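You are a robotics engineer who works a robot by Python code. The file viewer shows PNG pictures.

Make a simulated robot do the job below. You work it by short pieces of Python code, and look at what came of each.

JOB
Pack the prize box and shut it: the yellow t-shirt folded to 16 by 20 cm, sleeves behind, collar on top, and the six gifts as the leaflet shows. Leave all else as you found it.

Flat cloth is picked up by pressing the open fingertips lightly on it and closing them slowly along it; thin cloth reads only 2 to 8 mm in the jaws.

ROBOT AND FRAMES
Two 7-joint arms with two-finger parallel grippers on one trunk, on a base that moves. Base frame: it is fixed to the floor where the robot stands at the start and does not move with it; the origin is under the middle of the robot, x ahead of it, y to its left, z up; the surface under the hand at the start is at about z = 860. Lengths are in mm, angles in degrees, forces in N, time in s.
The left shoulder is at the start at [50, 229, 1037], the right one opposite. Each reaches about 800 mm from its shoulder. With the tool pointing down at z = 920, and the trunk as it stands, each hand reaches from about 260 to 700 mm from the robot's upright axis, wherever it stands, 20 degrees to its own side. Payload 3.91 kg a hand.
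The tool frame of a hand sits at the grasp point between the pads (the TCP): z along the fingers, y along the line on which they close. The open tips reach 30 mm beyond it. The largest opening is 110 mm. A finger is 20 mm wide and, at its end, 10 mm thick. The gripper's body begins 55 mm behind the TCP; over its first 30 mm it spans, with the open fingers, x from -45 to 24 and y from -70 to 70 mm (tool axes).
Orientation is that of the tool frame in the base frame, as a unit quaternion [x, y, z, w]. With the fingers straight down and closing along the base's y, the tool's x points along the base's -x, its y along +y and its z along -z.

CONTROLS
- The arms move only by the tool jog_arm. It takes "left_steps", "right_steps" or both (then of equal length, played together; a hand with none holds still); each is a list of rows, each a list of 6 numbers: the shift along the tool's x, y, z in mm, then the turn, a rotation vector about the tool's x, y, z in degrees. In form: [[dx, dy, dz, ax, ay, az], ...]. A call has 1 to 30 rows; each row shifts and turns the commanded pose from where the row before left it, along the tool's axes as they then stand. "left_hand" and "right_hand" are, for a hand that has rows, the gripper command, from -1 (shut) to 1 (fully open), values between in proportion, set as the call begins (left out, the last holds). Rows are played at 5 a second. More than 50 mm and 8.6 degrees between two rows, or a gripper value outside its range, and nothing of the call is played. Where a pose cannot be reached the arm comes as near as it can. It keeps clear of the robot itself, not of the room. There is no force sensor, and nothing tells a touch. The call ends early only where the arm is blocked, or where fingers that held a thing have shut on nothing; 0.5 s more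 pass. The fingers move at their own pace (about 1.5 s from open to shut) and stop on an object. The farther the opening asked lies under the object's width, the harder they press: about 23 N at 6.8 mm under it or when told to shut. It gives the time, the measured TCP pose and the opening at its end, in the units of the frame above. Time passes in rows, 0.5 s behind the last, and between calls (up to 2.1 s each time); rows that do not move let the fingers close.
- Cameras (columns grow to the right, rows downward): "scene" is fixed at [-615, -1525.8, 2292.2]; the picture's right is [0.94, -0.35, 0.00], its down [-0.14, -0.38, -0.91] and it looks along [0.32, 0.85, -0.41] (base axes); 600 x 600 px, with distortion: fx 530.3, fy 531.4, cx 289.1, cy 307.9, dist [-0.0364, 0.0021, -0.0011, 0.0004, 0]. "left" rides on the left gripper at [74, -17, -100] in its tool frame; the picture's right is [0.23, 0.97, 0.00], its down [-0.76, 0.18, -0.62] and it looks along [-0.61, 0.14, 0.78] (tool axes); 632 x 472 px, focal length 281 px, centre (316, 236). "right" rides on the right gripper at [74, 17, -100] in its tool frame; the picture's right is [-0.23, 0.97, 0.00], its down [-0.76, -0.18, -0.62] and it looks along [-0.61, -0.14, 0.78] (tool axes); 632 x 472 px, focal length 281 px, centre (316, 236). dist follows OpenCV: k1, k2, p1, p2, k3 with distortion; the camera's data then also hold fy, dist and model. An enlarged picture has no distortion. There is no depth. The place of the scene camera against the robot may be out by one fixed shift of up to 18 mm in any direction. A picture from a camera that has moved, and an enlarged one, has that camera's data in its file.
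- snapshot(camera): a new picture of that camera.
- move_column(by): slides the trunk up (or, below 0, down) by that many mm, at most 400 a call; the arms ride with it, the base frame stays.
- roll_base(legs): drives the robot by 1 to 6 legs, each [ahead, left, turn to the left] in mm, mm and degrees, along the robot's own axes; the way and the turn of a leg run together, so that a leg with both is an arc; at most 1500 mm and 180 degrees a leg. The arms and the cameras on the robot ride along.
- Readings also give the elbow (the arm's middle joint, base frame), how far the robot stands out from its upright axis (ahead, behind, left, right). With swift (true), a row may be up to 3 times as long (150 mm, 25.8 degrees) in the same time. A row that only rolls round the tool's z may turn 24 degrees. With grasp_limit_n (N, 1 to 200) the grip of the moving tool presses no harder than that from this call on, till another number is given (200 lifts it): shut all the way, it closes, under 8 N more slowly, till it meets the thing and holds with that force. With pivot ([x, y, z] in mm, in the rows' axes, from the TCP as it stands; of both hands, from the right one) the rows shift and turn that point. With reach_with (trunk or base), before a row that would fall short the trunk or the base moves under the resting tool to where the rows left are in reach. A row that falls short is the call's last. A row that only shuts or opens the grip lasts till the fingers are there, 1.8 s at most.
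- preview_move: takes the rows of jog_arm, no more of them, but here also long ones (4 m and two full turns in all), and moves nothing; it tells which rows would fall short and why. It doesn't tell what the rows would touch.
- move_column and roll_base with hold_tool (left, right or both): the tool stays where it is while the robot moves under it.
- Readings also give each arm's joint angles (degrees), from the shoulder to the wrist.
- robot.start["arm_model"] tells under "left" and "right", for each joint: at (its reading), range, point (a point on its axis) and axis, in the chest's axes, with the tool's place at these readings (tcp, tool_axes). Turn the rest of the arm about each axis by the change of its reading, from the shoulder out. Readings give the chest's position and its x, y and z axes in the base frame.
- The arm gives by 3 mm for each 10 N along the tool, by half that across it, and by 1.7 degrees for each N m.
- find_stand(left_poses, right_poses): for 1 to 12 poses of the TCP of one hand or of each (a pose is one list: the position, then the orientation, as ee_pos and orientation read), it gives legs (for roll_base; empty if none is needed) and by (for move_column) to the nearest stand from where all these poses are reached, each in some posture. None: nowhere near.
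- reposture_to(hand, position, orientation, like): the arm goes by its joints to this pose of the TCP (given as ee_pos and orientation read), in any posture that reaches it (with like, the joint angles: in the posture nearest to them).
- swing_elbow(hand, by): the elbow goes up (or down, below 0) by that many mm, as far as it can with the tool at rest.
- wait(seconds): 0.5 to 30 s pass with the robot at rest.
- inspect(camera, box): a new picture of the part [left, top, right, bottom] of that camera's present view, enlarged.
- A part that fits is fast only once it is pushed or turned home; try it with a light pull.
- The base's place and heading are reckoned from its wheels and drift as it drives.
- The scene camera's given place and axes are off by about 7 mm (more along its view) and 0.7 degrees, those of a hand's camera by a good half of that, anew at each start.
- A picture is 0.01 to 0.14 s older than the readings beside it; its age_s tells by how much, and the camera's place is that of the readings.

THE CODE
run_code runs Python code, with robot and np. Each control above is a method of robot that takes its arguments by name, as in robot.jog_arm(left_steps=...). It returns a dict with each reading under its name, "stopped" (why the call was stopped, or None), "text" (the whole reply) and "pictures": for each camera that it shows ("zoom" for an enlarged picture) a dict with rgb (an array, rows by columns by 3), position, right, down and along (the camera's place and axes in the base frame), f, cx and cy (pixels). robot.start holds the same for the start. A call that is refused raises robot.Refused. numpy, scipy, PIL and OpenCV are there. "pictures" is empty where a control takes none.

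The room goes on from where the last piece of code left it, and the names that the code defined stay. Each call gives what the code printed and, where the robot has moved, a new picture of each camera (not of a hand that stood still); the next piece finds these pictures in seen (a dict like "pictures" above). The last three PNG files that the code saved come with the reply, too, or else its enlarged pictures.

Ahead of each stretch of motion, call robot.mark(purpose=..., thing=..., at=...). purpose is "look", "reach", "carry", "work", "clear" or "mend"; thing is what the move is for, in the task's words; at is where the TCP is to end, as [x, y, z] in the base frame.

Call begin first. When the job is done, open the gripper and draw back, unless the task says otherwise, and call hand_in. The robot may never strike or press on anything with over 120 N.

Request:
begin()

```text
The code runs in /workdir/runs/start0.
clock: 0.0
left_ee_pos: [410.3, -57.7, 1209.9]
left_orientation: [0.003, 1.0, -0.003, 0.003]
left_gripper_width: 109.9
left_joint angles: [151.2, -15.2, -133.6, 41.2, -11.6, 107.5, -136.6]
left_elbow: [203.9, 134.1, 1289.1]
right_ee_pos: [347.3, -413.5, 1216.1]
right_orientation: [0.001, 1.0, 0.0, 0.0]
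right_gripper_width: 109.9
right_joint angles: [-3.8, 136.0, 26.7, 74.9, -45.9, 115.5, -171.6]
right_elbow: [82.9, -437.9, 1264.1]
trunk travel left (down, up): [-257.0, 246.0]
robot x, y, heading: [-4.8, -1.8, 0.2]
stands out: [460.0, 300.0, 300.0, 510.0]
chest position: [0.0, 0.1, 1036.8]
chest axes: [[1.0, 0.0, 0.0], [0.0, 1.0, 0.0], [0.0, 0.0, 1.0]]
at 0 s; pictures: scene, right, left
```

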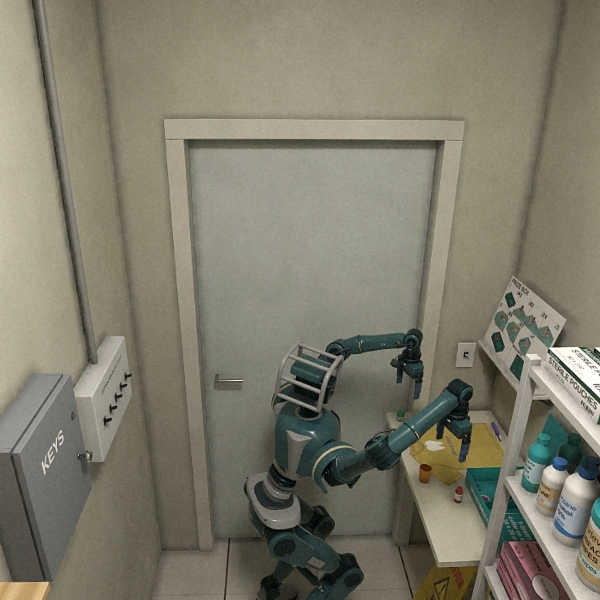

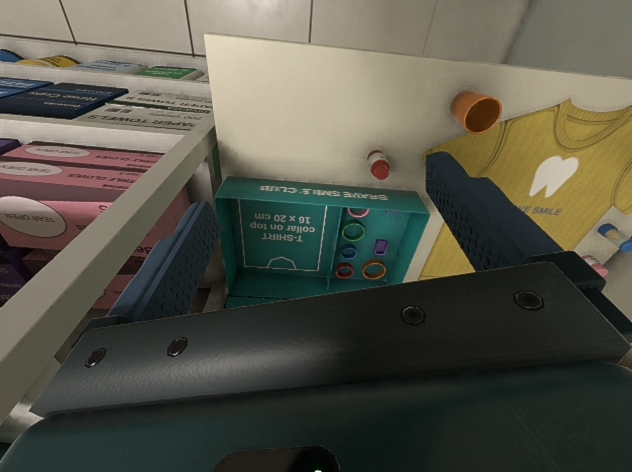

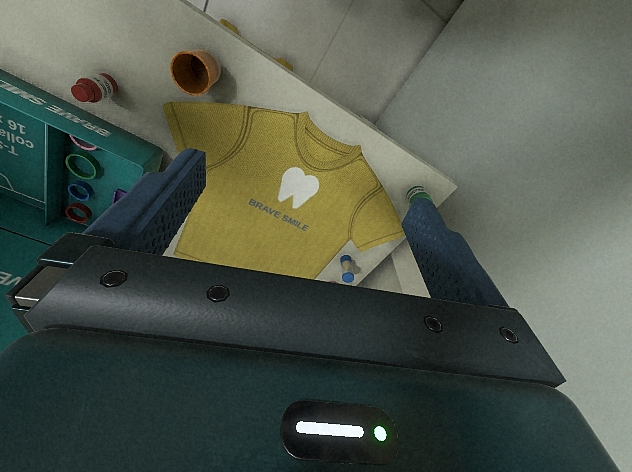

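```python
import json
print(robot.start.keys())
for k,v in robot.start.items():
    if k not in('pictures',): print(k, v)
for c,p in robot.start['pictures'].items():
    print(c,{k:(v if k!='rgb' else v.shape) for k,v in p.items()})
r=robot.inspect(camera='scene',box=[470,270,580,400])
r=robot.inspect(camera='scene',box=[380,390,540,550])
```

```text
dict_keys(['stopped', 'text', 'clock', 'left_ee_pos', 'left_orientation', 'left_gripper_width', 'left_joint angles', 'left_elbow', 'right_ee_pos', 'right_orientation', 'right_gripper_width', 'right_joint angles', 'right_elbow', 'trunk travel left (down, up)', 'robot x, y, heading', 'stands out', 'chest position', 'chest axes', 'pictures', 'arm_model'])
stopped None
text clock: 0.0
left_ee_pos: [410.3, -57.7, 1209.9]
left_orientation: [0.003, 1.0, -0.003, 0.003]
left_gripper_width: 109.9
left_joint angles: [151.2, -15.2, -133.6, 41.2, -11.6, 107.5, -136.6]
left_elbow: [203.9, 134.1, 1289.1]
right_ee_pos: [347.3, -413.5, 1216.1]
right_orientation: [0.001, 1.0, 0.0, 0.0]
right_gripper_width: 109.9
right_joint angles: [-3.8, 136.0, 26.7, 74.9, -45.9, 115.5, -171.6]
right_elbow: [82.9, -437.9, 1264.1]
trunk travel left (down, up): [-257.0, 246.0]
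robot x, y, heading: [-4.8, -1.8, 0.2]
stands out: [460.0, 300.0, 300.0, 510.0]
chest position: [0.0, 0.1, 1036.8]
chest axes: [[1.0, 0.0, 0.0], [0.0, 1.0, 0.0], [0.0, 0.0, 1.0]]
clock 0.0
left_ee_pos [410.3, -57.7, 1209.9]
left_orientation [0.003, 1.0, -0.003, 0.003]
left_gripper_width 109.9
left_joint angles [151.2, -15.2, -133.6, 41.2, -11.6, 107.5, -136.6]
left_elbow [203.9, 134.1, 1289.1]
right_ee_pos [347.3, -413.5, 1216.1]
right_orientation [0.001, 1.0, 0.0, 0.0]
right_gripper_width 109.9
right_joint angles [-3.8, 136.0, 26.7, 74.9, -45.9, 115.5, -171.6]
right_elbow [82.9, -437.9, 1264.1]
trunk travel left (down, up) [-257.0, 246.0]
robot x, y, heading [-4.8, -1.8, 0.2]
stands out [460.0, 300.0, 300.0, 510.0]
chest position [0.0, 0.1, 1036.8]
chest axes [[1.0, 0.0, 0.0], [0.0, 1.0, 0.0], [0.0, 0.0, 1.0]]
arm_model {'left': {'at': [151.19, -15.23, -133.57, 41.16, -11.57, 107.46, -136.56], 'range': [[-66.0, 170.0], [-23.0, 147.0], [-147.0, 147.0], [2.0, 144.0], [-164.0, 164.0], [-115.0, 115.0], [-172.0, 172.0]], 'point': [[50.0, 164.6, 0.0], [50.0, 229.0, 0.0], [93.2, 204.6, 78.6], [204.4, 133.6, 252.1], [268.8, 77.5, 300.3], [409.0, -56.7, 363.2], [409.3, -57.0, 308.2]], 'axis': [[0.0, -1.0, 0.0], [-0.8762, 0.0, 0.4819], [-0.465, 0.2627, -0.8454], [0.7221, 0.6651, -0.1905], [-0.6872, 0.6578, -0.3082], [0.6914, 0.7224, 0.0003], [-0.0064, 0.0057, 1.0]], 'slides': [False, False, False, False, False, False, False], 'tcp': [410.2, -57.8, 173.2], 'tool_axes': [[-1.0, 0.0053, -0.0064], [0.0053, 1.0, -0.0056], [0.0064, -0.0057, -1.0]]}, 'right': {'at': [-3.8, 136.04, 26.68, 74.87, -45.92, 115.52, -171.58], 'range': [[-66.0, 170.0], [-23.0, 147.0], [-147.0, 147.0], [2.0, 144.0], [-164.0, 164.0], [-115.0, 115.0], [-172.0, 172.0]], 'point': [[50.0, -164.6, 0.0], [50.0, -229.0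, 0.0], [54.4, -293.6, 66.8], [83.0, -437.7, 227.7], [164.9, -440.3, 281.6], [347.1, -413.6, 369.4], [347.1, -413.6, 314.4]], 'axis': [[0.0, -1.0, 0.0], [-0.9978, 0.0, 0.0663], [0.0477, -0.6942, 0.7182], [-0.4069, 0.6431, 0.6487], [0.8931, 0.1308, 0.4305], [-0.1451, 0.9894, 0.0004], [-0.0004, 0.0004, -1.0]], 'slides': [False, False, False, False, False, False, False], 'tcp': [347.1, -413.5, 179.4], 'tool_axes': [[-1.0, 0.0014, 0.0004], [0.0014, 1.0, 0.0004], [-0.0004, 0.0004, -1.0]]}}
scene {'position': array([ -615. , -1525.8,  2292.2]), 'right': array([ 0.9357, -0.3527,  0.    ]), 'down': array([-0.1438, -0.3814, -0.9132]), 'along': array([ 0.3221,  0.8545, -0.4076]), 'f': 530.3, 'cx': 289.1, 'cy': 307.9, 'fy': 531.4, 'dist': array([-0.0364,  0.0021, -0.0011,  0.0004,  0.    ]), 'model': 'radial', 'age_s': 0.049, 'rgb': (600, 600, 3)}
right {'position': array([ 272.6, -395.5, 1316.3]), 'right': array([0.2278, 0.9737, 0.0012]), 'down': array([ 0.7614, -0.179 ,  0.623 ]), 'along': array([ 0.6069, -0.141 , -0.7821]), 'f': 280.9, 'cx': 316.0, 'cy': 236.0, 'age_s': 0.036, 'rgb': (472, 632, 3)}
left {'position': array([ 334.8,  -73.7, 1309.4]), 'right': array([-0.2229,  0.9748, -0.006 ]), 'down': array([0.7582, 0.1773, 0.6275]), 'along': array([ 0.6128,  0.1354, -0.7786]), 'f': 280.9, 'cx': 316.0, 'cy': 236.0, 'age_s': 0.04, 'rgb': (472, 632, 3)}
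at 0 s; pictures: 002_zoom.png, 003_zoom.png
```

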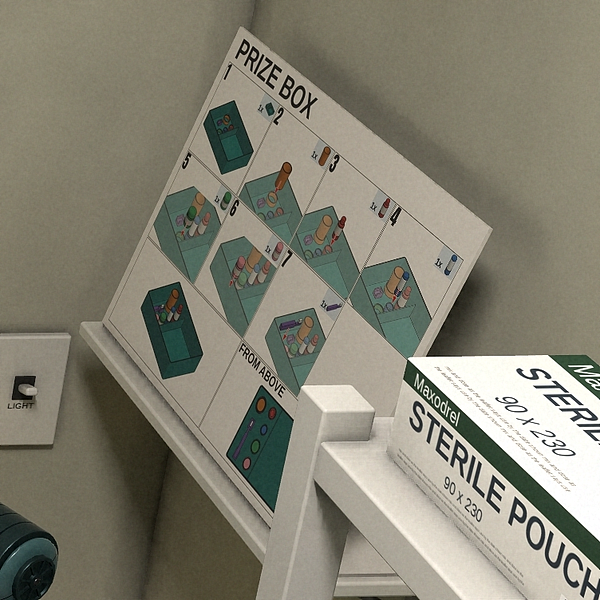

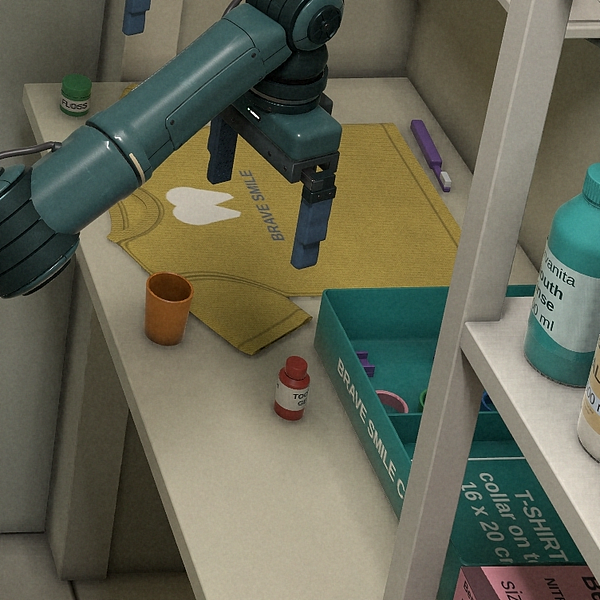

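```python
r=robot.inspect(camera='scene',box=[490,280,540,330])
r=robot.inspect(camera='scene',box=[515,295,565,345])
r=robot.inspect(camera='scene',box=[485,320,545,380])
```

```text
at 0 s; pictures: 004_zoom.png, 005_zoom.png, 006_zoom.png
```

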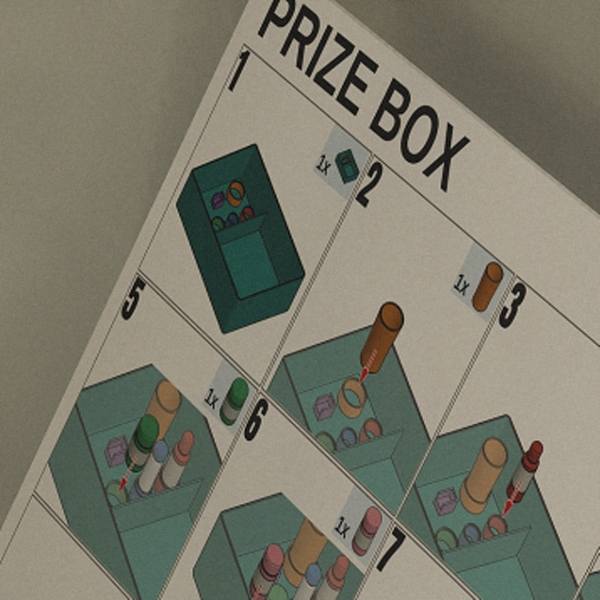

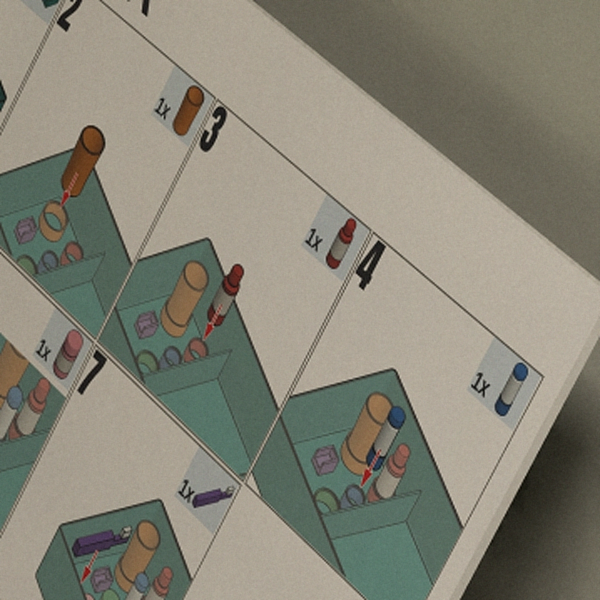

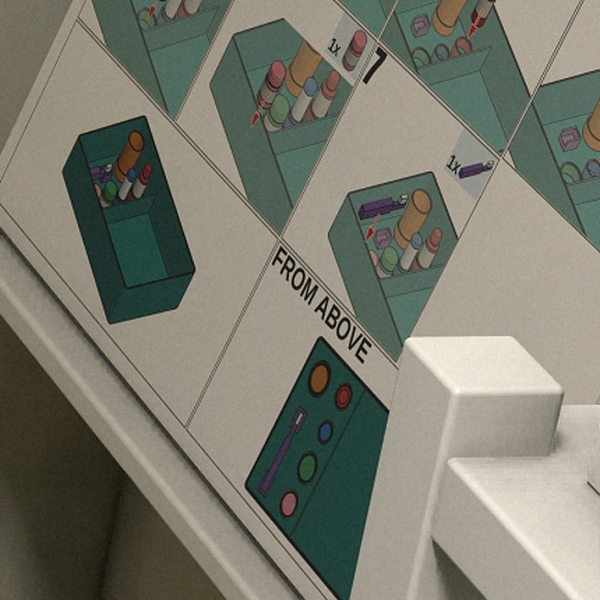

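```python
r=robot.inspect(camera='right',box=[200,130,440,310])
r=robot.inspect(camera='right',box=[420,60,632,290])
r=robot.inspect(camera='left',box=[150,40,470,300])
```

```text
at 0 s; pictures: 007_zoom.png, 008_zoom.png, 009_zoom.png
```

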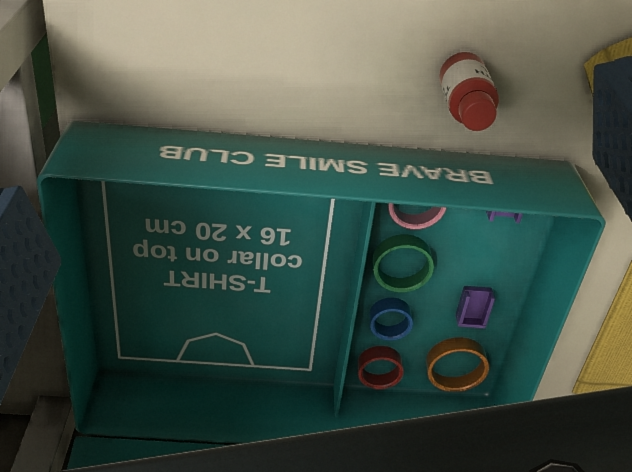

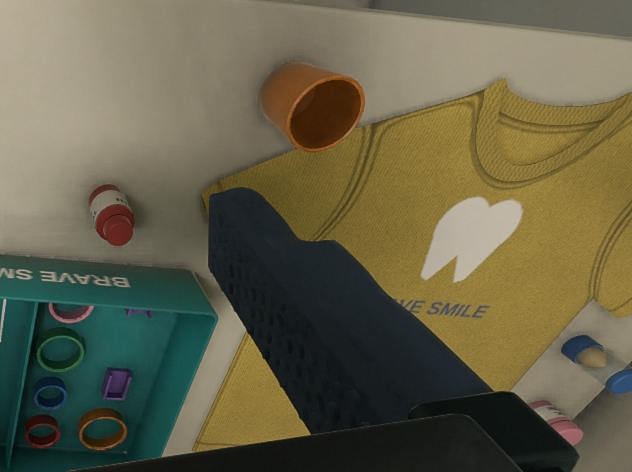

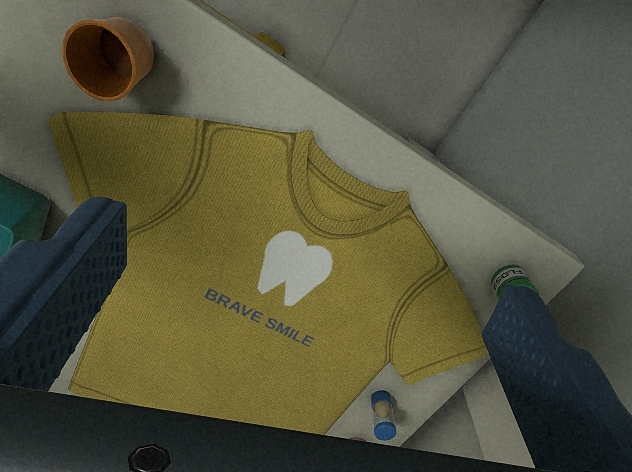

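```python
import cv2
from PIL import Image, ImageDraw
from scipy.spatial.transform import Rotation as R
def proj(p,P):
    P=np.atleast_2d(np.array(P,float))-p['position']
    z=P@p['along']; x=P@p['right']/z; y=P@p['down']/z
    if p.get('dist') is not None and np.any(p['dist']):
        k1,k2,p1,p2,k3=p['dist']; r2=x*x+y*y; d=1+k1*r2+k2*r2*r2+k3*r2**3
        x,y=x*d+2*p1*x*y+p2*(r2+2*x*x), y*d+p1*(r2+2*y*y)+2*p2*x*y
    return np.stack([p['cx']+p['f']*x,p['cy']+p.get('fy',p['f'])*y],1),z
def ray(p,u,v):
    x=(u-p['cx'])/p['f']; y=(v-p['cy'])/p.get('fy',p['f'])
    if p.get('dist') is not None and np.any(p['dist']):
        K=np.array([[p['f'],0,p['cx']],[0,p.get('fy',p['f']),p['cy']],[0,0,1]])
        x,y=cv2.undistortPoints(np.array([[[u,v]]],float),K,np.array(p['dist']))[0,0]
    d=p['along']+x*p['right']+y*p['down']; return d/np.linalg.norm(d)
def onz(p,u,v,z=860):
    d=ray(p,u,v); t=(z-p['position'][2])/d[2]; return p['position']+t*d
def tri(obs):
    A=np.zeros((3,3));b=np.zeros(3)
    for p,u,v in obs:
        d=ray(p,u,v);M=np.eye(3)-np.outer(d,d);A+=M;b+=M@p['position']
    X=np.linalg.solve(A,b)
    return X,[float(np.linalg.norm(np.cross(X-p['position'],ray(p,u,v)))) for p,u,v in obs]
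def ortho(p,z=860,xr=(150,850),yr=(-750,350),s=1.0,grid=50,name=None):
    # picture: up = +x, left = +y
    xs=np.arange(xr[1],xr[0],-1/s); ys=np.arange(yr[1],yr[0],-1/s)
    X,Y=np.meshgrid(xs,ys,indexing='ij')
    uv,d=proj(p,np.stack([X.ravel(),Y.ravel(),np.full(X.size,z)],1))
    uv[d<=0]=-10
    im=cv2.remap(np.ascontiguousarray(p['rgb']),uv[:,0].reshape(X.shape).astype('f4'),uv[:,1].reshape(X.shape).astype('f4'),cv2.INTER_CUBIC)
    im=np.clip(255*(im/255.)**0.75,0,255).astype('u1')
    I=Image.fromarray(im);D=ImageDraw.Draw(I,'RGBA')
    if grid:
        for x in np.arange(np.ceil(xr[0]/grid)*grid,xr[1]+1,grid):
            r=(xr[1]-x)*s;D.line([(0,r),(I.width,r)],fill=(255,255,255,60));D.text((2,r),str(int(x)),fill=(255,0,0))
        for y in np.arange(np.ceil(yr[0]/grid)*grid,yr[1]+1,grid):
            c=(yr[1]-y)*s;D.line([(c,0),(c,I.height)],fill=(255,255,255,60));D.text((c+1,2),str(int(y)),fill=(255,0,0))
    if name: I.save(name)
    return I
S0=robot.start['pictures']
zs=robot.inspect(camera='scene',box=[380,390,540,550])['pictures']['zoom']
print({k:v for k,v in zs.items() if k!='rgb'})
ortho(zs,name='a.png');ortho(S0['left'],name='b.png');ortho(S0['right'],name='c.png')
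```

```text
{'position': array([ -615. , -1525.8,  2292.2]), 'right': array([ 0.9357, -0.3527,  0.    ]), 'down': array([-0.1438, -0.3814, -0.9132]), 'along': array([ 0.3221,  0.8545, -0.4076]), 'f': 1940.3, 'cx': -333.3, 'cy': -300.3, 'age_s': 0.049}
at 0 s; pictures: a.png, b.png, c.png
```

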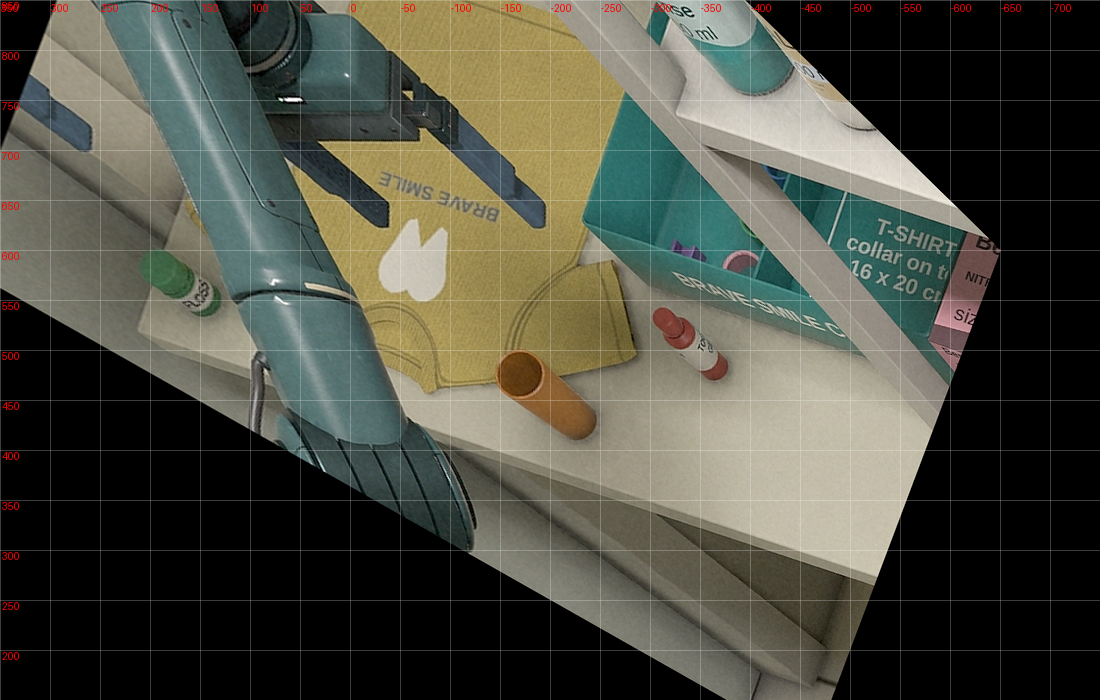

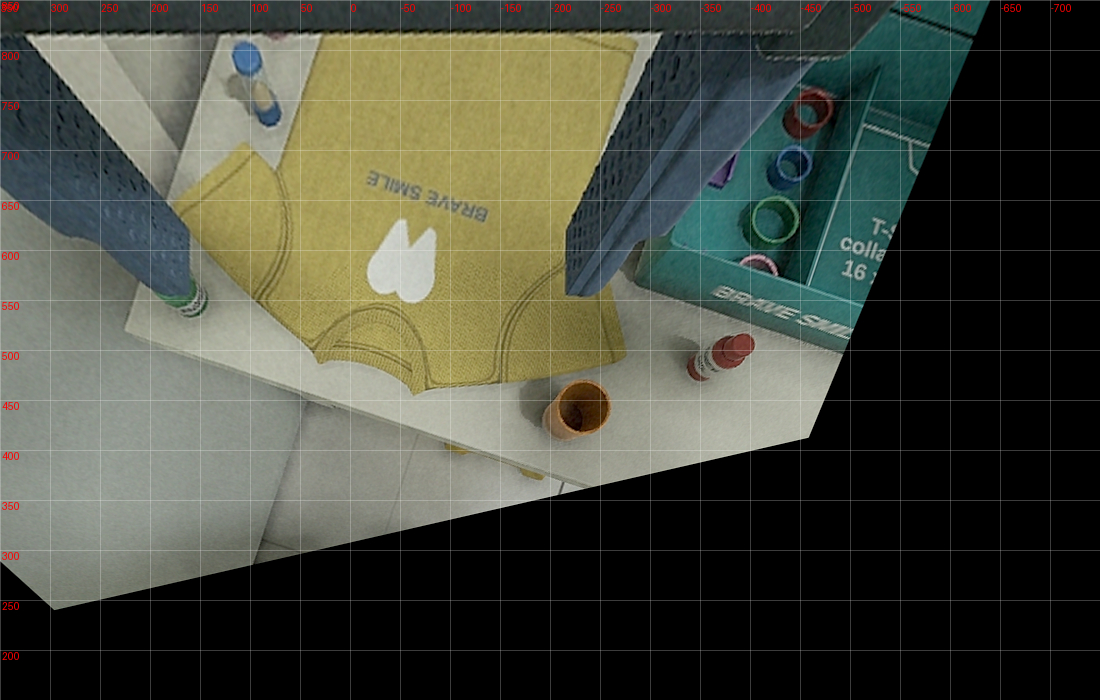

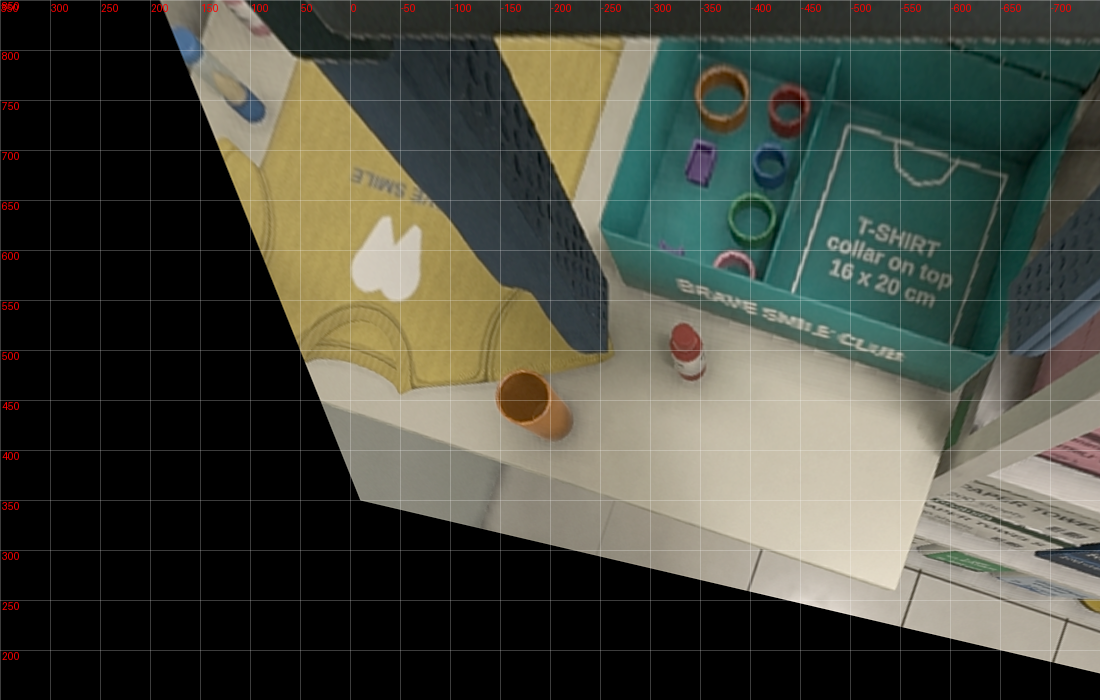

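```python
z1=robot.inspect(camera='scene',box=[370,240,600,470])['pictures']['zoom']
z2=robot.inspect(camera='scene',box=[370,370,600,600])['pictures']['zoom']
z3=robot.inspect(camera='scene',box=[440,395,530,485])['pictures']['zoom']
```

```text
at 0 s; pictures: 011_zoom.png, 012_zoom.png, 013_zoom.png
```

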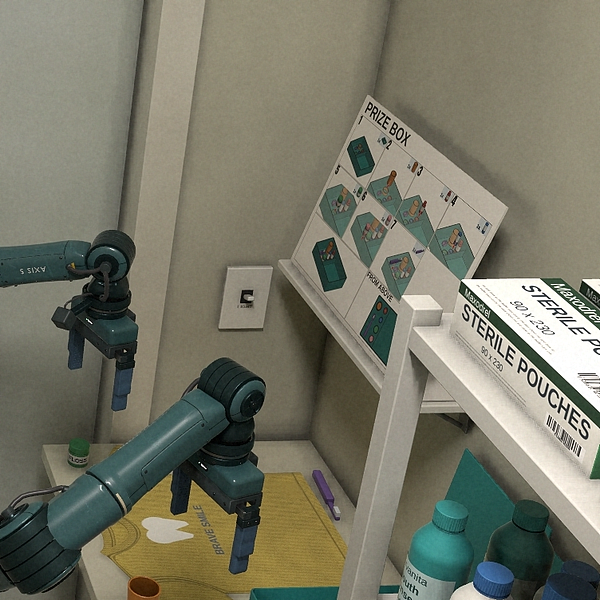

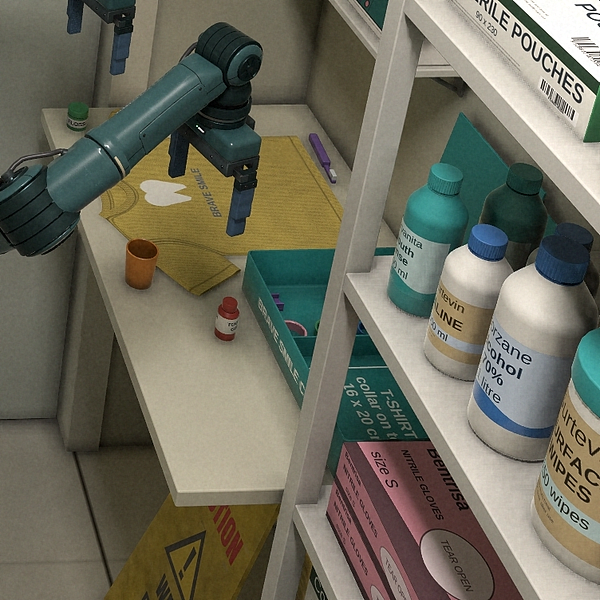

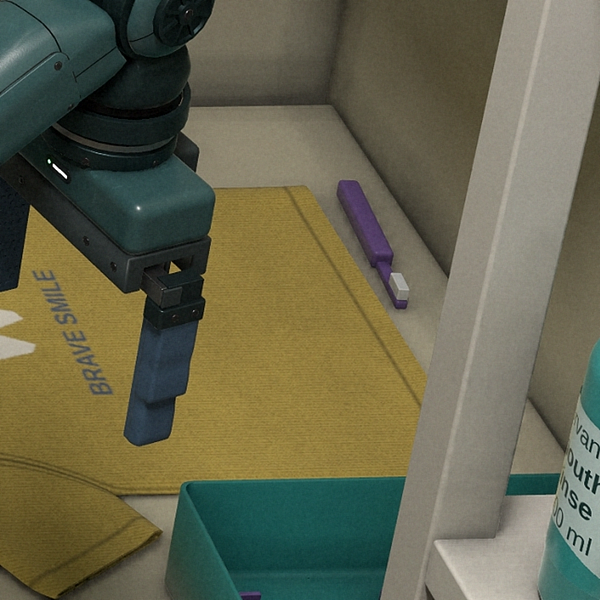

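```python
zl=robot.inspect(camera='left',box=[150,40,470,300])['pictures']['zoom']
zr=robot.inspect(camera='right',box=[420,60,632,290])['pictures']['zoom']
zb=robot.inspect(camera='right',box=[200,130,440,310])['pictures']['zoom']
print(zl['rgb'].shape,zr['rgb'].shape)
# features
print('collar corner',tri([(zl,309,129),(zr,503,78)]))
print('collar corner3',tri([(zl,309,129),(zr,503,78),(zs,110,239)]))
print('tooth tip',tri([(zl,261,292),(zr,424,281),(zs,240,216)]))
print('tooth tip',tri([(zl,261,292),(zr,424,281)]))
print('tooth tip2',tri([(zl,288,305),(zr,457,283)]))
print('sleeve corner',tri([(zl,49,118),(zr,202,194)]),tri([(zl,49,118),(zr,202,194),(zs,252,355)]))
print('cup top',tri([(zl,101,58),(zr,326,113)]),tri([(zl,101,58),(zr,326,113),(zs,169,288)]))
print('box fl top',tri([(zb,603,222),(zs,324,290)]))
print('red top',tri([(zb,478,112),(zs,297,362)]),tri([(zb,478,112),(S0['left'],76,91)]))
for nm,(p,u,v) in dict(tfl=(zl,584,266),tfl2=(zs,23,84),tfr=(S0['right'],205,33),tfr2=(z2,176,492),tbl=(z3,332,105),hemL=(z3,304,185),hemR=(zl,68,389)).items(): print(nm,onz(p,u,v).round())
```

```text
(472, 632, 3) (472, 632, 3)
collar corner (array([449.21893274, -64.5208726 , 879.86108618]), [0.67368266131798, 0.673682661318109])
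collar corner3 (array([457.60402562, -63.9197387 , 859.7214106 ]), [2.2402710892969013, 12.23531473732372, 12.52504490599159])
tooth tip (array([626.46150718, -77.86891494, 855.06231661]), [2.937021591844744, 13.05655415925574, 10.682775643258486])
tooth tip (array([610.23143995, -80.30145252, 880.25908967]), [1.230031146176554, 1.2300311461765367])
tooth tip2 (array([619.14165227, -51.70459867, 880.19837454]), [1.1478852429942379, 1.147885242993882])
sleeve corner (array([ 488.8025041 , -267.57558243,  876.52241062]), [0.2856987573516195, 0.2856987573517495]) (array([ 498.88440554, -273.09552037,  855.49304494]), [4.5299886622738095, 11.281933736274057, 8.836578625392178])
cup top (array([ 424.36404744, -206.43935684,  930.67617863]), [0.47194367373978163, 0.47194367373971485]) (array([ 431.16903784, -210.42689263,  914.47203135]), [3.7935813017349718, 10.825462716000269, 10.399546633448596])
box fl top (array([ 603.79740996, -258.27699713,  888.49168146]), [0.31051570963570024, 0.3105157096359391])
red top (array([ 503.20866464, -338.08154587,  890.94622818]), [4.89059931252464, 4.890599312524275]) (array([ 475.05874598, -342.84809217,  934.84625707]), [0.3015065184066639, 0.30150651840638243])
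tfl [520. 226. 860.]
tfl2 [518. 212. 860.]
tfr [ 260. -542.  860.]
tfr2 [ 259. -566.  860.]
tbl [979.  54. 860.]
hemL [898. -16. 860.]
hemR [ 809. -287.  860.]
at 0 s; pictures: 014_zoom.png, 015_zoom.png, 016_zoom.png
```

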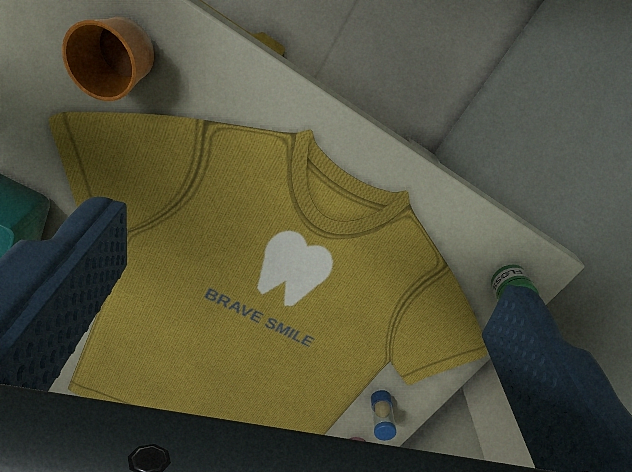

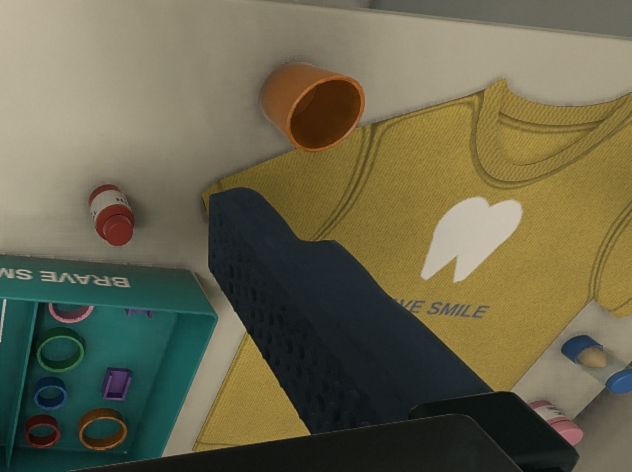

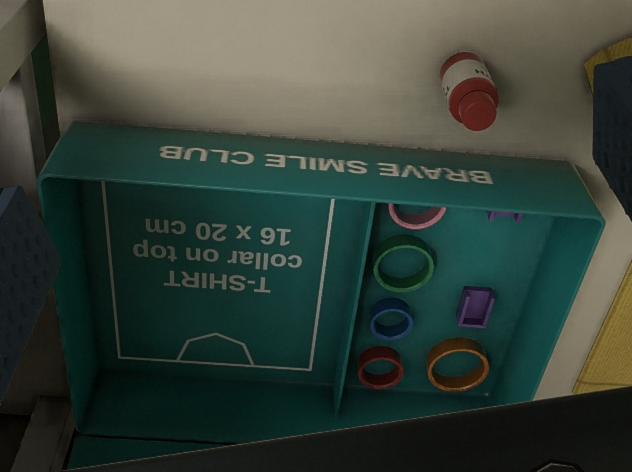

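```python
z4=robot.inspect(camera='scene',box=[220,330,490,600])['pictures']['zoom']
z5=robot.inspect(camera='left',box=[160,0,480,240])['pictures']['zoom']
z6=robot.inspect(camera='right',box=[0,0,320,240])['pictures']['zoom']
```

```text
at 0 s; pictures: 017_zoom.png, 018_zoom.png, 019_zoom.png
```

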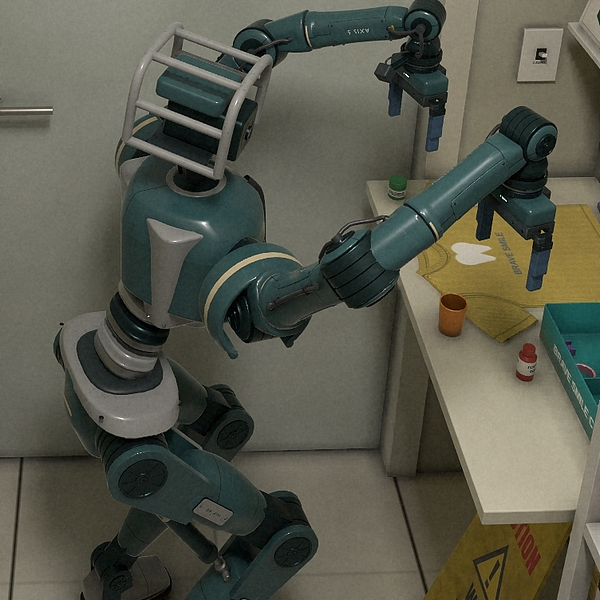

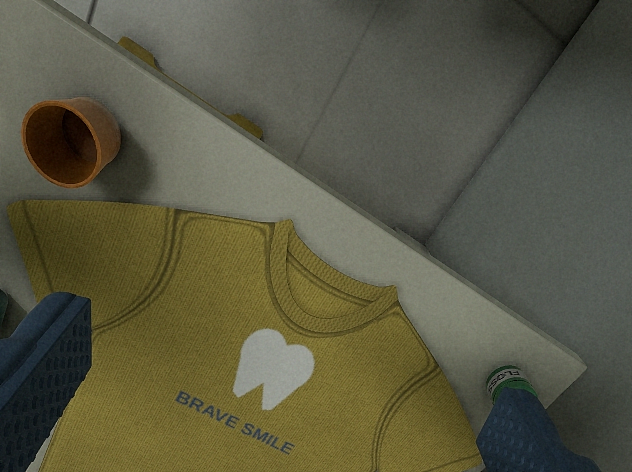

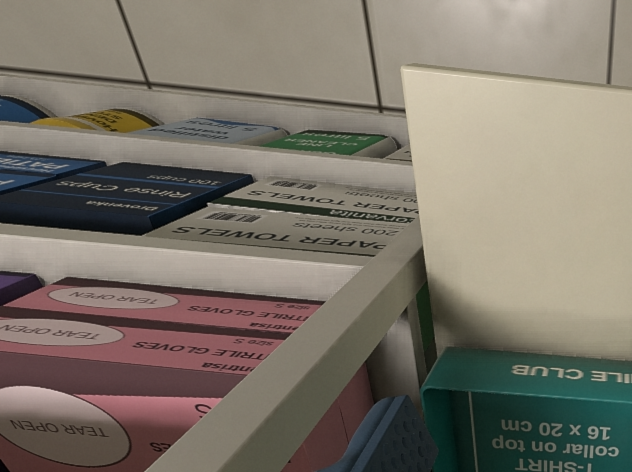

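```python
A0=np.radians(-18.7); O=np.array([520.,222.,0]); 
RT=R.from_euler('z',A0).as_matrix()
def T2B(p): return O+RT@np.array(p,float)
def B2T(p): return RT.T@(np.array(p,float)-O)
def onplane(p,u,v,ax,val):
    o=B2T(p['position']); d=RT.T@ray(p,u,v); t=(val-o[ax])/d[ax]; return o+t*d
def tz(p,u,v,z=860): return onplane(p,u,v,2,z).round(1)
def orthoT(p,z=860,ur=(-50,550),vr=(-900,100),s=1.2,grid=50,name=None,gamma=.75):
    us=np.arange(ur[1],ur[0],-1/s); vs=np.arange(vr[1],vr[0],-1/s)
    U,V=np.meshgrid(us,vs,indexing='ij')
    P=np.stack([U.ravel(),V.ravel(),np.full(U.size,z)],1)@RT.T+O
    uv,d=proj(p,P); uv[d<=0]=-10
    im=cv2.remap(np.ascontiguousarray(p['rgb']),uv[:,0].reshape(U.shape).astype('f4'),uv[:,1].reshape(U.shape).astype('f4'),cv2.INTER_CUBIC)
    im=np.clip(255*(im/255.)**gamma,0,255).astype('u1')
    I=Image.fromarray(im);D=ImageDraw.Draw(I,'RGBA')
    if grid:
        for x in np.arange(np.ceil(ur[0]/grid)*grid,ur[1]+1,grid):
            r=(ur[1]-x)*s;D.line([(0,r),(I.width,r)],fill=(255,255,255,60));D.text((2,r),str(int(x)),fill=(255,0,0))
        for y in np.arange(np.ceil(vr[0]/grid)*grid,vr[1]+1,grid):
            c=(vr[1]-y)*s;D.line([(c,0),(c,I.height)],fill=(255,255,255,60));D.text((c+1,2),str(int(y)),fill=(255,0,0))
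    if name: I.save(name)
    return I
print('robot',B2T([0,0,0]))
print('table bl',tz(z3,332,105),'back edge',tz(z3,448,275),tz(z3,562,448))
print('door bottom (left cam)',tz(z5,428,245,0),tz(z5,598,0,0),'scene',tz(z4,381,452,0),tz(z4,0,459,0),'frame foot',tz(z4,391,476,0),tz(z4,417,476,0),'wall',tz(z4,445,470,0))
print('sign feet',tz(z5,125,38,0),tz(z5,150,52,0),tz(z5,236,113,0),tz(z5,262,130,0))
print('shelf foot',tz(z6,380,112,0),tz(z6,150,88,0))
# ledge: end at back wall
for uu in (400,430,460,490): print('ledge',uu,onplane(z1,278,262,0,uu).round(),onplane(z1,420,405,0,uu).round(),onplane(z1,470,405,0,uu).round(),'card',onplane(z1,367,95,0,uu).round(),onplane(z1,507,207,0,uu).round())
for vv in (0,20,40): print('switch',vv,onplane(z1,219,329,1,vv).round(),onplane(z1,272,266,1,vv).round(),'frame',onplane(z1,128,300,1,vv).round(),onplane(z1,166,300,1,vv).round())
for vv in (-820,-850,-880): print('post',vv,onplane(z1,405,297,1,vv).round(),onplane(z1,441,315,1,vv).round(),onplane(S0['right'],0,338,1,vv).round(),onplane(S0['right'],213,112,1,vv).round())
for vv in (-455,-470): print('lid',onplane(z2,461,112,1,vv).round())
orthoT(z2,name='a.png');orthoT(zl,name='b.png');orthoT(zb,name='c.png')
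```

```text
robot [-421.37326052 -376.99943676    0.        ]
table bl [488.8 -12.1 860. ] back edge [ 492.  -203.7  860. ] [ 492.3 -372.4  860. ]
door bottom (left cam) [124.4 101.7   0. ] [-374.1   87.1    0. ] scene [118.6  65.7   0. ] [-819.2   76.3    0. ] frame foot [127.3  -6.8   0. ] [190.   -8.9   0. ] wall [262.1   6.3   0. ]
sign feet [ 127.6 -624.8    0. ] [ 122.9 -576.9    0. ] [ 125.3 -392.6    0. ] [ 123.8 -333.8    0. ]
shelf foot [  148.8 -1134.7     0. ] [  151.4 -1579.3     0. ]
ledge 400 [ 400.   42. 1196.] [ 400. -478. 1247.] [ 400. -588. 1320.] card [ 400. -166. 1585.] [ 400. -567. 1590.]
ledge 430 [ 430.  110. 1160.] [ 430. -427. 1213.] [ 430. -541. 1288.] card [ 430. -106. 1561.] [ 430. -519. 1567.]
ledge 460 [ 460.  178. 1124.] [ 460. -377. 1179.] [ 460. -494. 1256.] card [ 460.  -45. 1538.] [ 460. -472. 1544.]
ledge 490 [ 490.  245. 1088.] [ 490. -326. 1144.] [ 490. -447. 1225.] card [ 490.   16. 1515.] [ 490. -424. 1521.]
switch 0 [ 296.    0. 1089.] [ 372.    0. 1211.] frame [ 130.    0. 1150.] [ 196.   -0. 1148.]
switch 20 [ 304.   20. 1077.] [ 381.   20. 1201.] frame [ 137.   20. 1138.] [ 203.   20. 1137.]
switch 40 [ 312.   40. 1065.] [ 389.   40. 1190.] frame [ 143.   40. 1127.] [ 211.   40. 1126.]
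post -820 [ 156. -820. 1612.] [ 198. -820. 1590.] [ 116. -820. 1232.] [ 108. -820.  827.]
post -850 [ 139. -850. 1629.] [ 180. -850. 1607.] [ 146. -850. 1216.] [ 136. -850.  733.]
post -880 [ 122. -880. 1646.] [ 162. -880. 1625.] [ 175. -880. 1200.] [ 163. -880.  639.]
lid [ 494. -455. 1157.]
lid [ 485. -470. 1168.]
at 0 s; pictures: a.png, b.png, c.png
```

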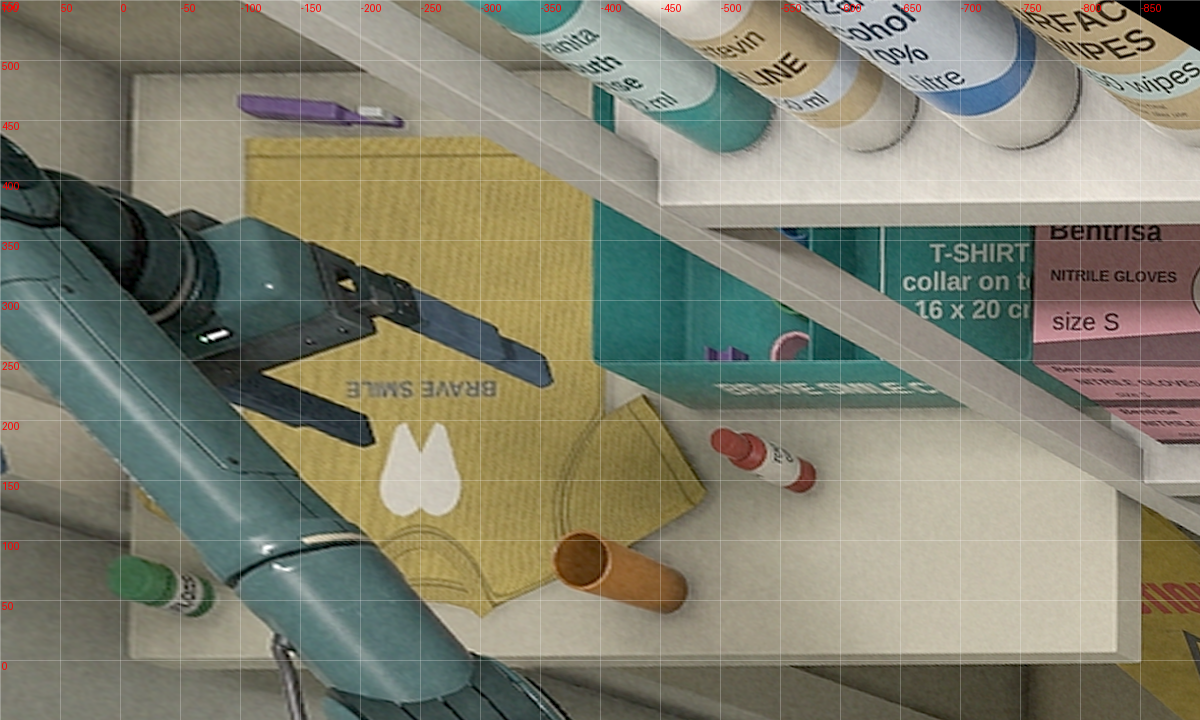

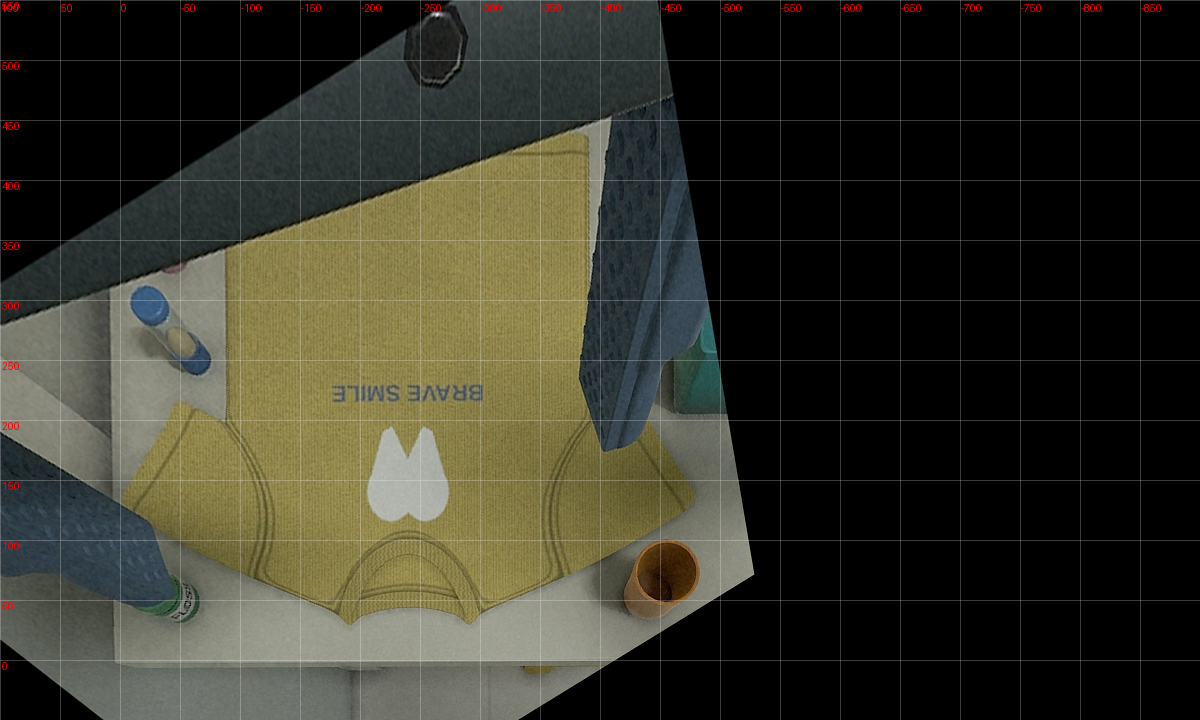

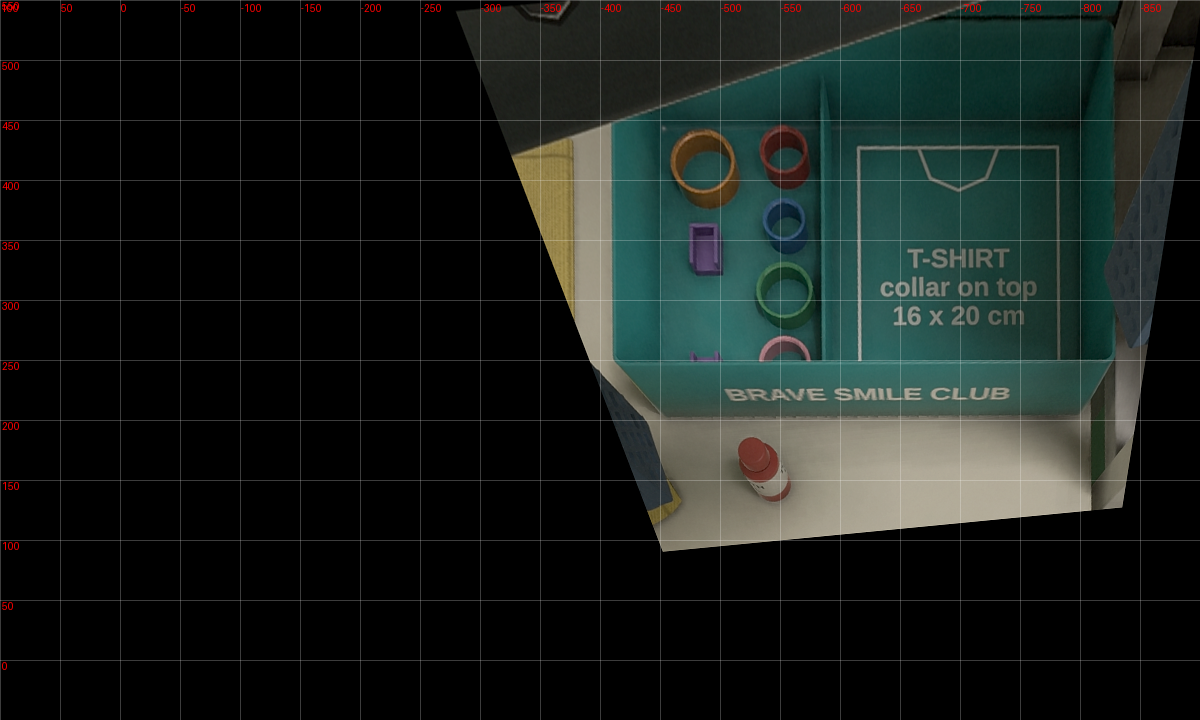

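```python
AM=robot.start['arm_model']
def fk(hand,q,full=False):
    m=AM[hand]; Rm=np.eye(3); t=np.zeros(3); pts=[]; axs=[]
    for i in range(7):
        p=np.array(m['point'][i]); a=np.array(m['axis'][i]); a=a/np.linalg.norm(a)
        pts.append(Rm@p+t); axs.append(Rm@a)
        Ri=R.from_rotvec(a*np.radians(q[i]-m['at'][i])).as_matrix()
        t=t+Rm@(p-Ri@p); Rm=Rm@Ri
    tcp=Rm@np.array(m['tcp'])+t; Rt=Rm@np.array(m['tool_axes']).T
    return (tcp,Rt,np.array(pts),np.array(axs)) if full else (tcp,Rt)
for h in('left','right'):
    print(h,[x.round(2) for x in fk(h,[0,0,0,0,0,0,0],True)])
    print(h,[x.round(2) for x in fk(h,[0,0,0,90,0,0,0],True)])
r=robot.preview_move(right_steps=[[-100,100,200,0,0,0]])
print(r)
def toolR(yaw=0,tilt=0,roll=0):
    # table frame; yaw: direction in which the hand faces (camera behind), tilt: fingers swing ahead, roll: fingers swing to the left
    R0=np.array([[-1,0,0],[0,1,0],[0,0,-1.]])
    return R.from_euler('z',yaw,degrees=True).as_matrix()@R.from_euler('x',roll,degrees=True).as_matrix()@R.from_euler('y',-tilt,degrees=True).as_matrix()@R0
def poseB(p,Rt): return list(T2B(p))+list(R.from_matrix(RT@Rt).as_quat())
print(robot.find_stand(right_poses=[poseB([60,-440,930],toolR(0,15)),poseB([410,-555,930],toolR(0,15))]))
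```

```text
left [array([  50.06,  228.97, -800.03]), array([[-1.,  0., -0.],
       [ 0.,  1.,  0.],
       [ 0.,  0., -1.]]), array([[  50.  ,  164.6 ,    0.  ],
       [  50.  ,  229.  ,    0.  ],
       [  50.03,  229.02,  -92.95],
       [  70.04,  228.99, -309.99],
       [  50.06,  228.98, -406.01],
       [  50.  ,  228.98, -610.02],
       [  50.04,  229.  , -665.02]]), array([[ 0., -1.,  0.],
       [ 1.,  0., -0.],
       [ 0.,  0.,  1.],
       [-0., -1.,  0.],
       [ 0.,  0.,  1.],
       [-0., -1., -0.],
       [ 0., -0.,  1.]])]
left [array([ 560.07,  228.95, -329.97]), array([[-0., -0.,  1.],
       [-0.,  1., -0.],
       [-1., -0., -0.]]), array([[  50.  ,  164.6 ,    0.  ],
       [  50.  ,  229.  ,    0.  ],
       [  50.03,  229.02,  -92.95],
       [  70.04,  228.99, -309.99],
       [ 166.05,  228.98, -329.97],
       [ 370.07,  228.96, -330.03],
       [ 425.07,  228.99, -329.99]]), array([[ 0., -1.,  0.],
       [ 1.,  0., -0.],
       [ 0.,  0.,  1.],
       [-0., -1.,  0.],
       [-1.,  0.,  0.],
       [-0., -1.,  0.],
       [-1.,  0.,  0.]])]
right [array([  49.97, -228.88, -800.  ]), array([[-1.,  0., -0.],
       [ 0.,  1.,  0.],
       [ 0.,  0., -1.]]), array([[  50.  , -164.6 ,    0.  ],
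       [  50.  , -229.  ,    0.  ],
       [  49.96, -228.97,  -93.03],
       [  69.98, -229.01, -309.99],
       [  49.92, -228.97, -405.99],
       [  49.94, -228.96, -610.  ],
       [  49.92, -228.93, -665.  ]]), array([[ 0., -1.,  0.],
       [-1.,  0.,  0.],
       [-0.,  0., -1.],
       [-0., -1., -0.],
       [-0.,  0., -1.],
       [ 0., -1., -0.],
       [-0.,  0., -1.]])]
right [array([ 559.99, -228.94, -330.01]), array([[-0.,  0.,  1.],
       [ 0.,  1., -0.],
       [-1.,  0., -0.]]), array([[  50.  , -164.6 ,    0.  ],
       [  50.  , -229.  ,    0.  ],
       [  49.96, -228.97,  -93.03],
       [  69.98, -229.01, -309.99],
       [ 165.99, -228.98, -330.05],
       [ 369.99, -229.  , -330.03],
       [ 424.99, -228.97, -330.05]]), array([[ 0., -1.,  0.],
       [-1.,  0.,  0.],
       [-0.,  0., -1.],
       [-0., -1., -0.],
       [ 1.,  0., -0.],
       [-0., -1., -0.],
       [ 1., -0., -0.]])]
{'stopped': None, 'text': 'every row is in reach', 'every row is in reach': '', 'pictures': {}}
{'stopped': None, 'text': 'legs: [[150.0, -150.0, 0.0]]\nby: 0.0', 'legs': [[150.0, -150.0, 0.0]], 'by': 0.0, 'pictures': {}}
at 0 s; pictures: scene
```

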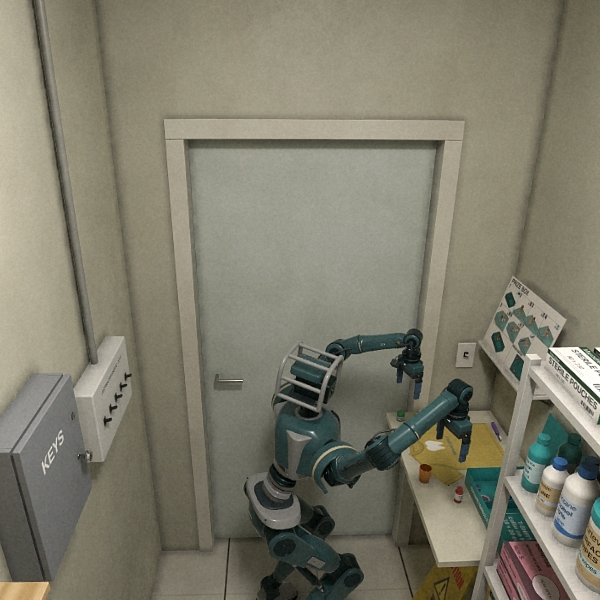

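```python
def overlay(p,segs,name,scale=1.5,base=False):
    I=Image.fromarray(p['rgb']); I=I.resize((int(I.width*scale),int(I.height*scale)),Image.LANCZOS); D=ImageDraw.Draw(I)
    for s,col in segs:
        s=np.array(s,float); P=s if base else s@RT.T+O
        Q=np.concatenate([np.linspace(P[i],P[i+1],12) for i in range(len(P)-1)])
        uv,d=proj(p,Q); uv=(uv+.5)*scale-.5
        for i in range(len(uv)-1):
            if d[i]>5 and d[i+1]>5: D.line([tuple(uv[i]),tuple(uv[i+1])],fill=col)
    I.save(name)
def boxsegs(lo,hi,col):
    o=[]
    for z in(lo[2],hi[2]): o.append(([[lo[0],lo[1],z],[hi[0],lo[1],z],[hi[0],hi[1],z],[lo[0],hi[1],z],[lo[0],lo[1],z]],col))
    for a in(lo[0],hi[0]):
        for b in(lo[1],hi[1]): o.append(([[a,b,lo[2]],[a,b,hi[2]]],col))
    return o
segs=[([[0,0,0],[0,0,1300]],'red')]
for z in (100,400,600,860,1037):
    segs.append(([[-200,-150,z],[300,-150,z]],'yellow'))
    for x in(0,100,200,300): segs.append(([[x,-150,z-10],[x,-150,z+10]],'yellow'))
for h in('left','right'):
    tcp,Rt,pts,ax=fk(h,AM[h]['at'],True); segs.append((np.vstack([pts,tcp])+[0,0,1037],'cyan'))
overlay(z4,segs,'a.png',base=True)
OB={'back':([495,-2000,0],[700,200,2500]),'left':([190,8,0],[700,200,2500]),'frame':([122,-10,0],[192,200,2500]),'door':([-900,68,0],[125,200,2500]),
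 'switch':([294,-25,1085],[378,10,1215]),'ledge':([380,-455,1190],[495,10,1230]),'card':([395,-450,1230],[495,10,1530]),
 'shelf':([138,-1700,0],[495,-822,1650]),'table':([0,-812,838],[492,2,860]),'lid1':([443,-802,930],[495,-450,1010]),'lid2':([458,-802,1010],[495,-450,1090]),'lid3':([472,-802,1090],[495,-450,1170])}
segs=[]
for k in('switch','ledge','card','lid1','lid2','lid3','table'): segs+=boxsegs(*OB[k],'red')
overlay(z1,segs,'b.png')
```

```text
at 0 s; pictures: a.png, b.png
```

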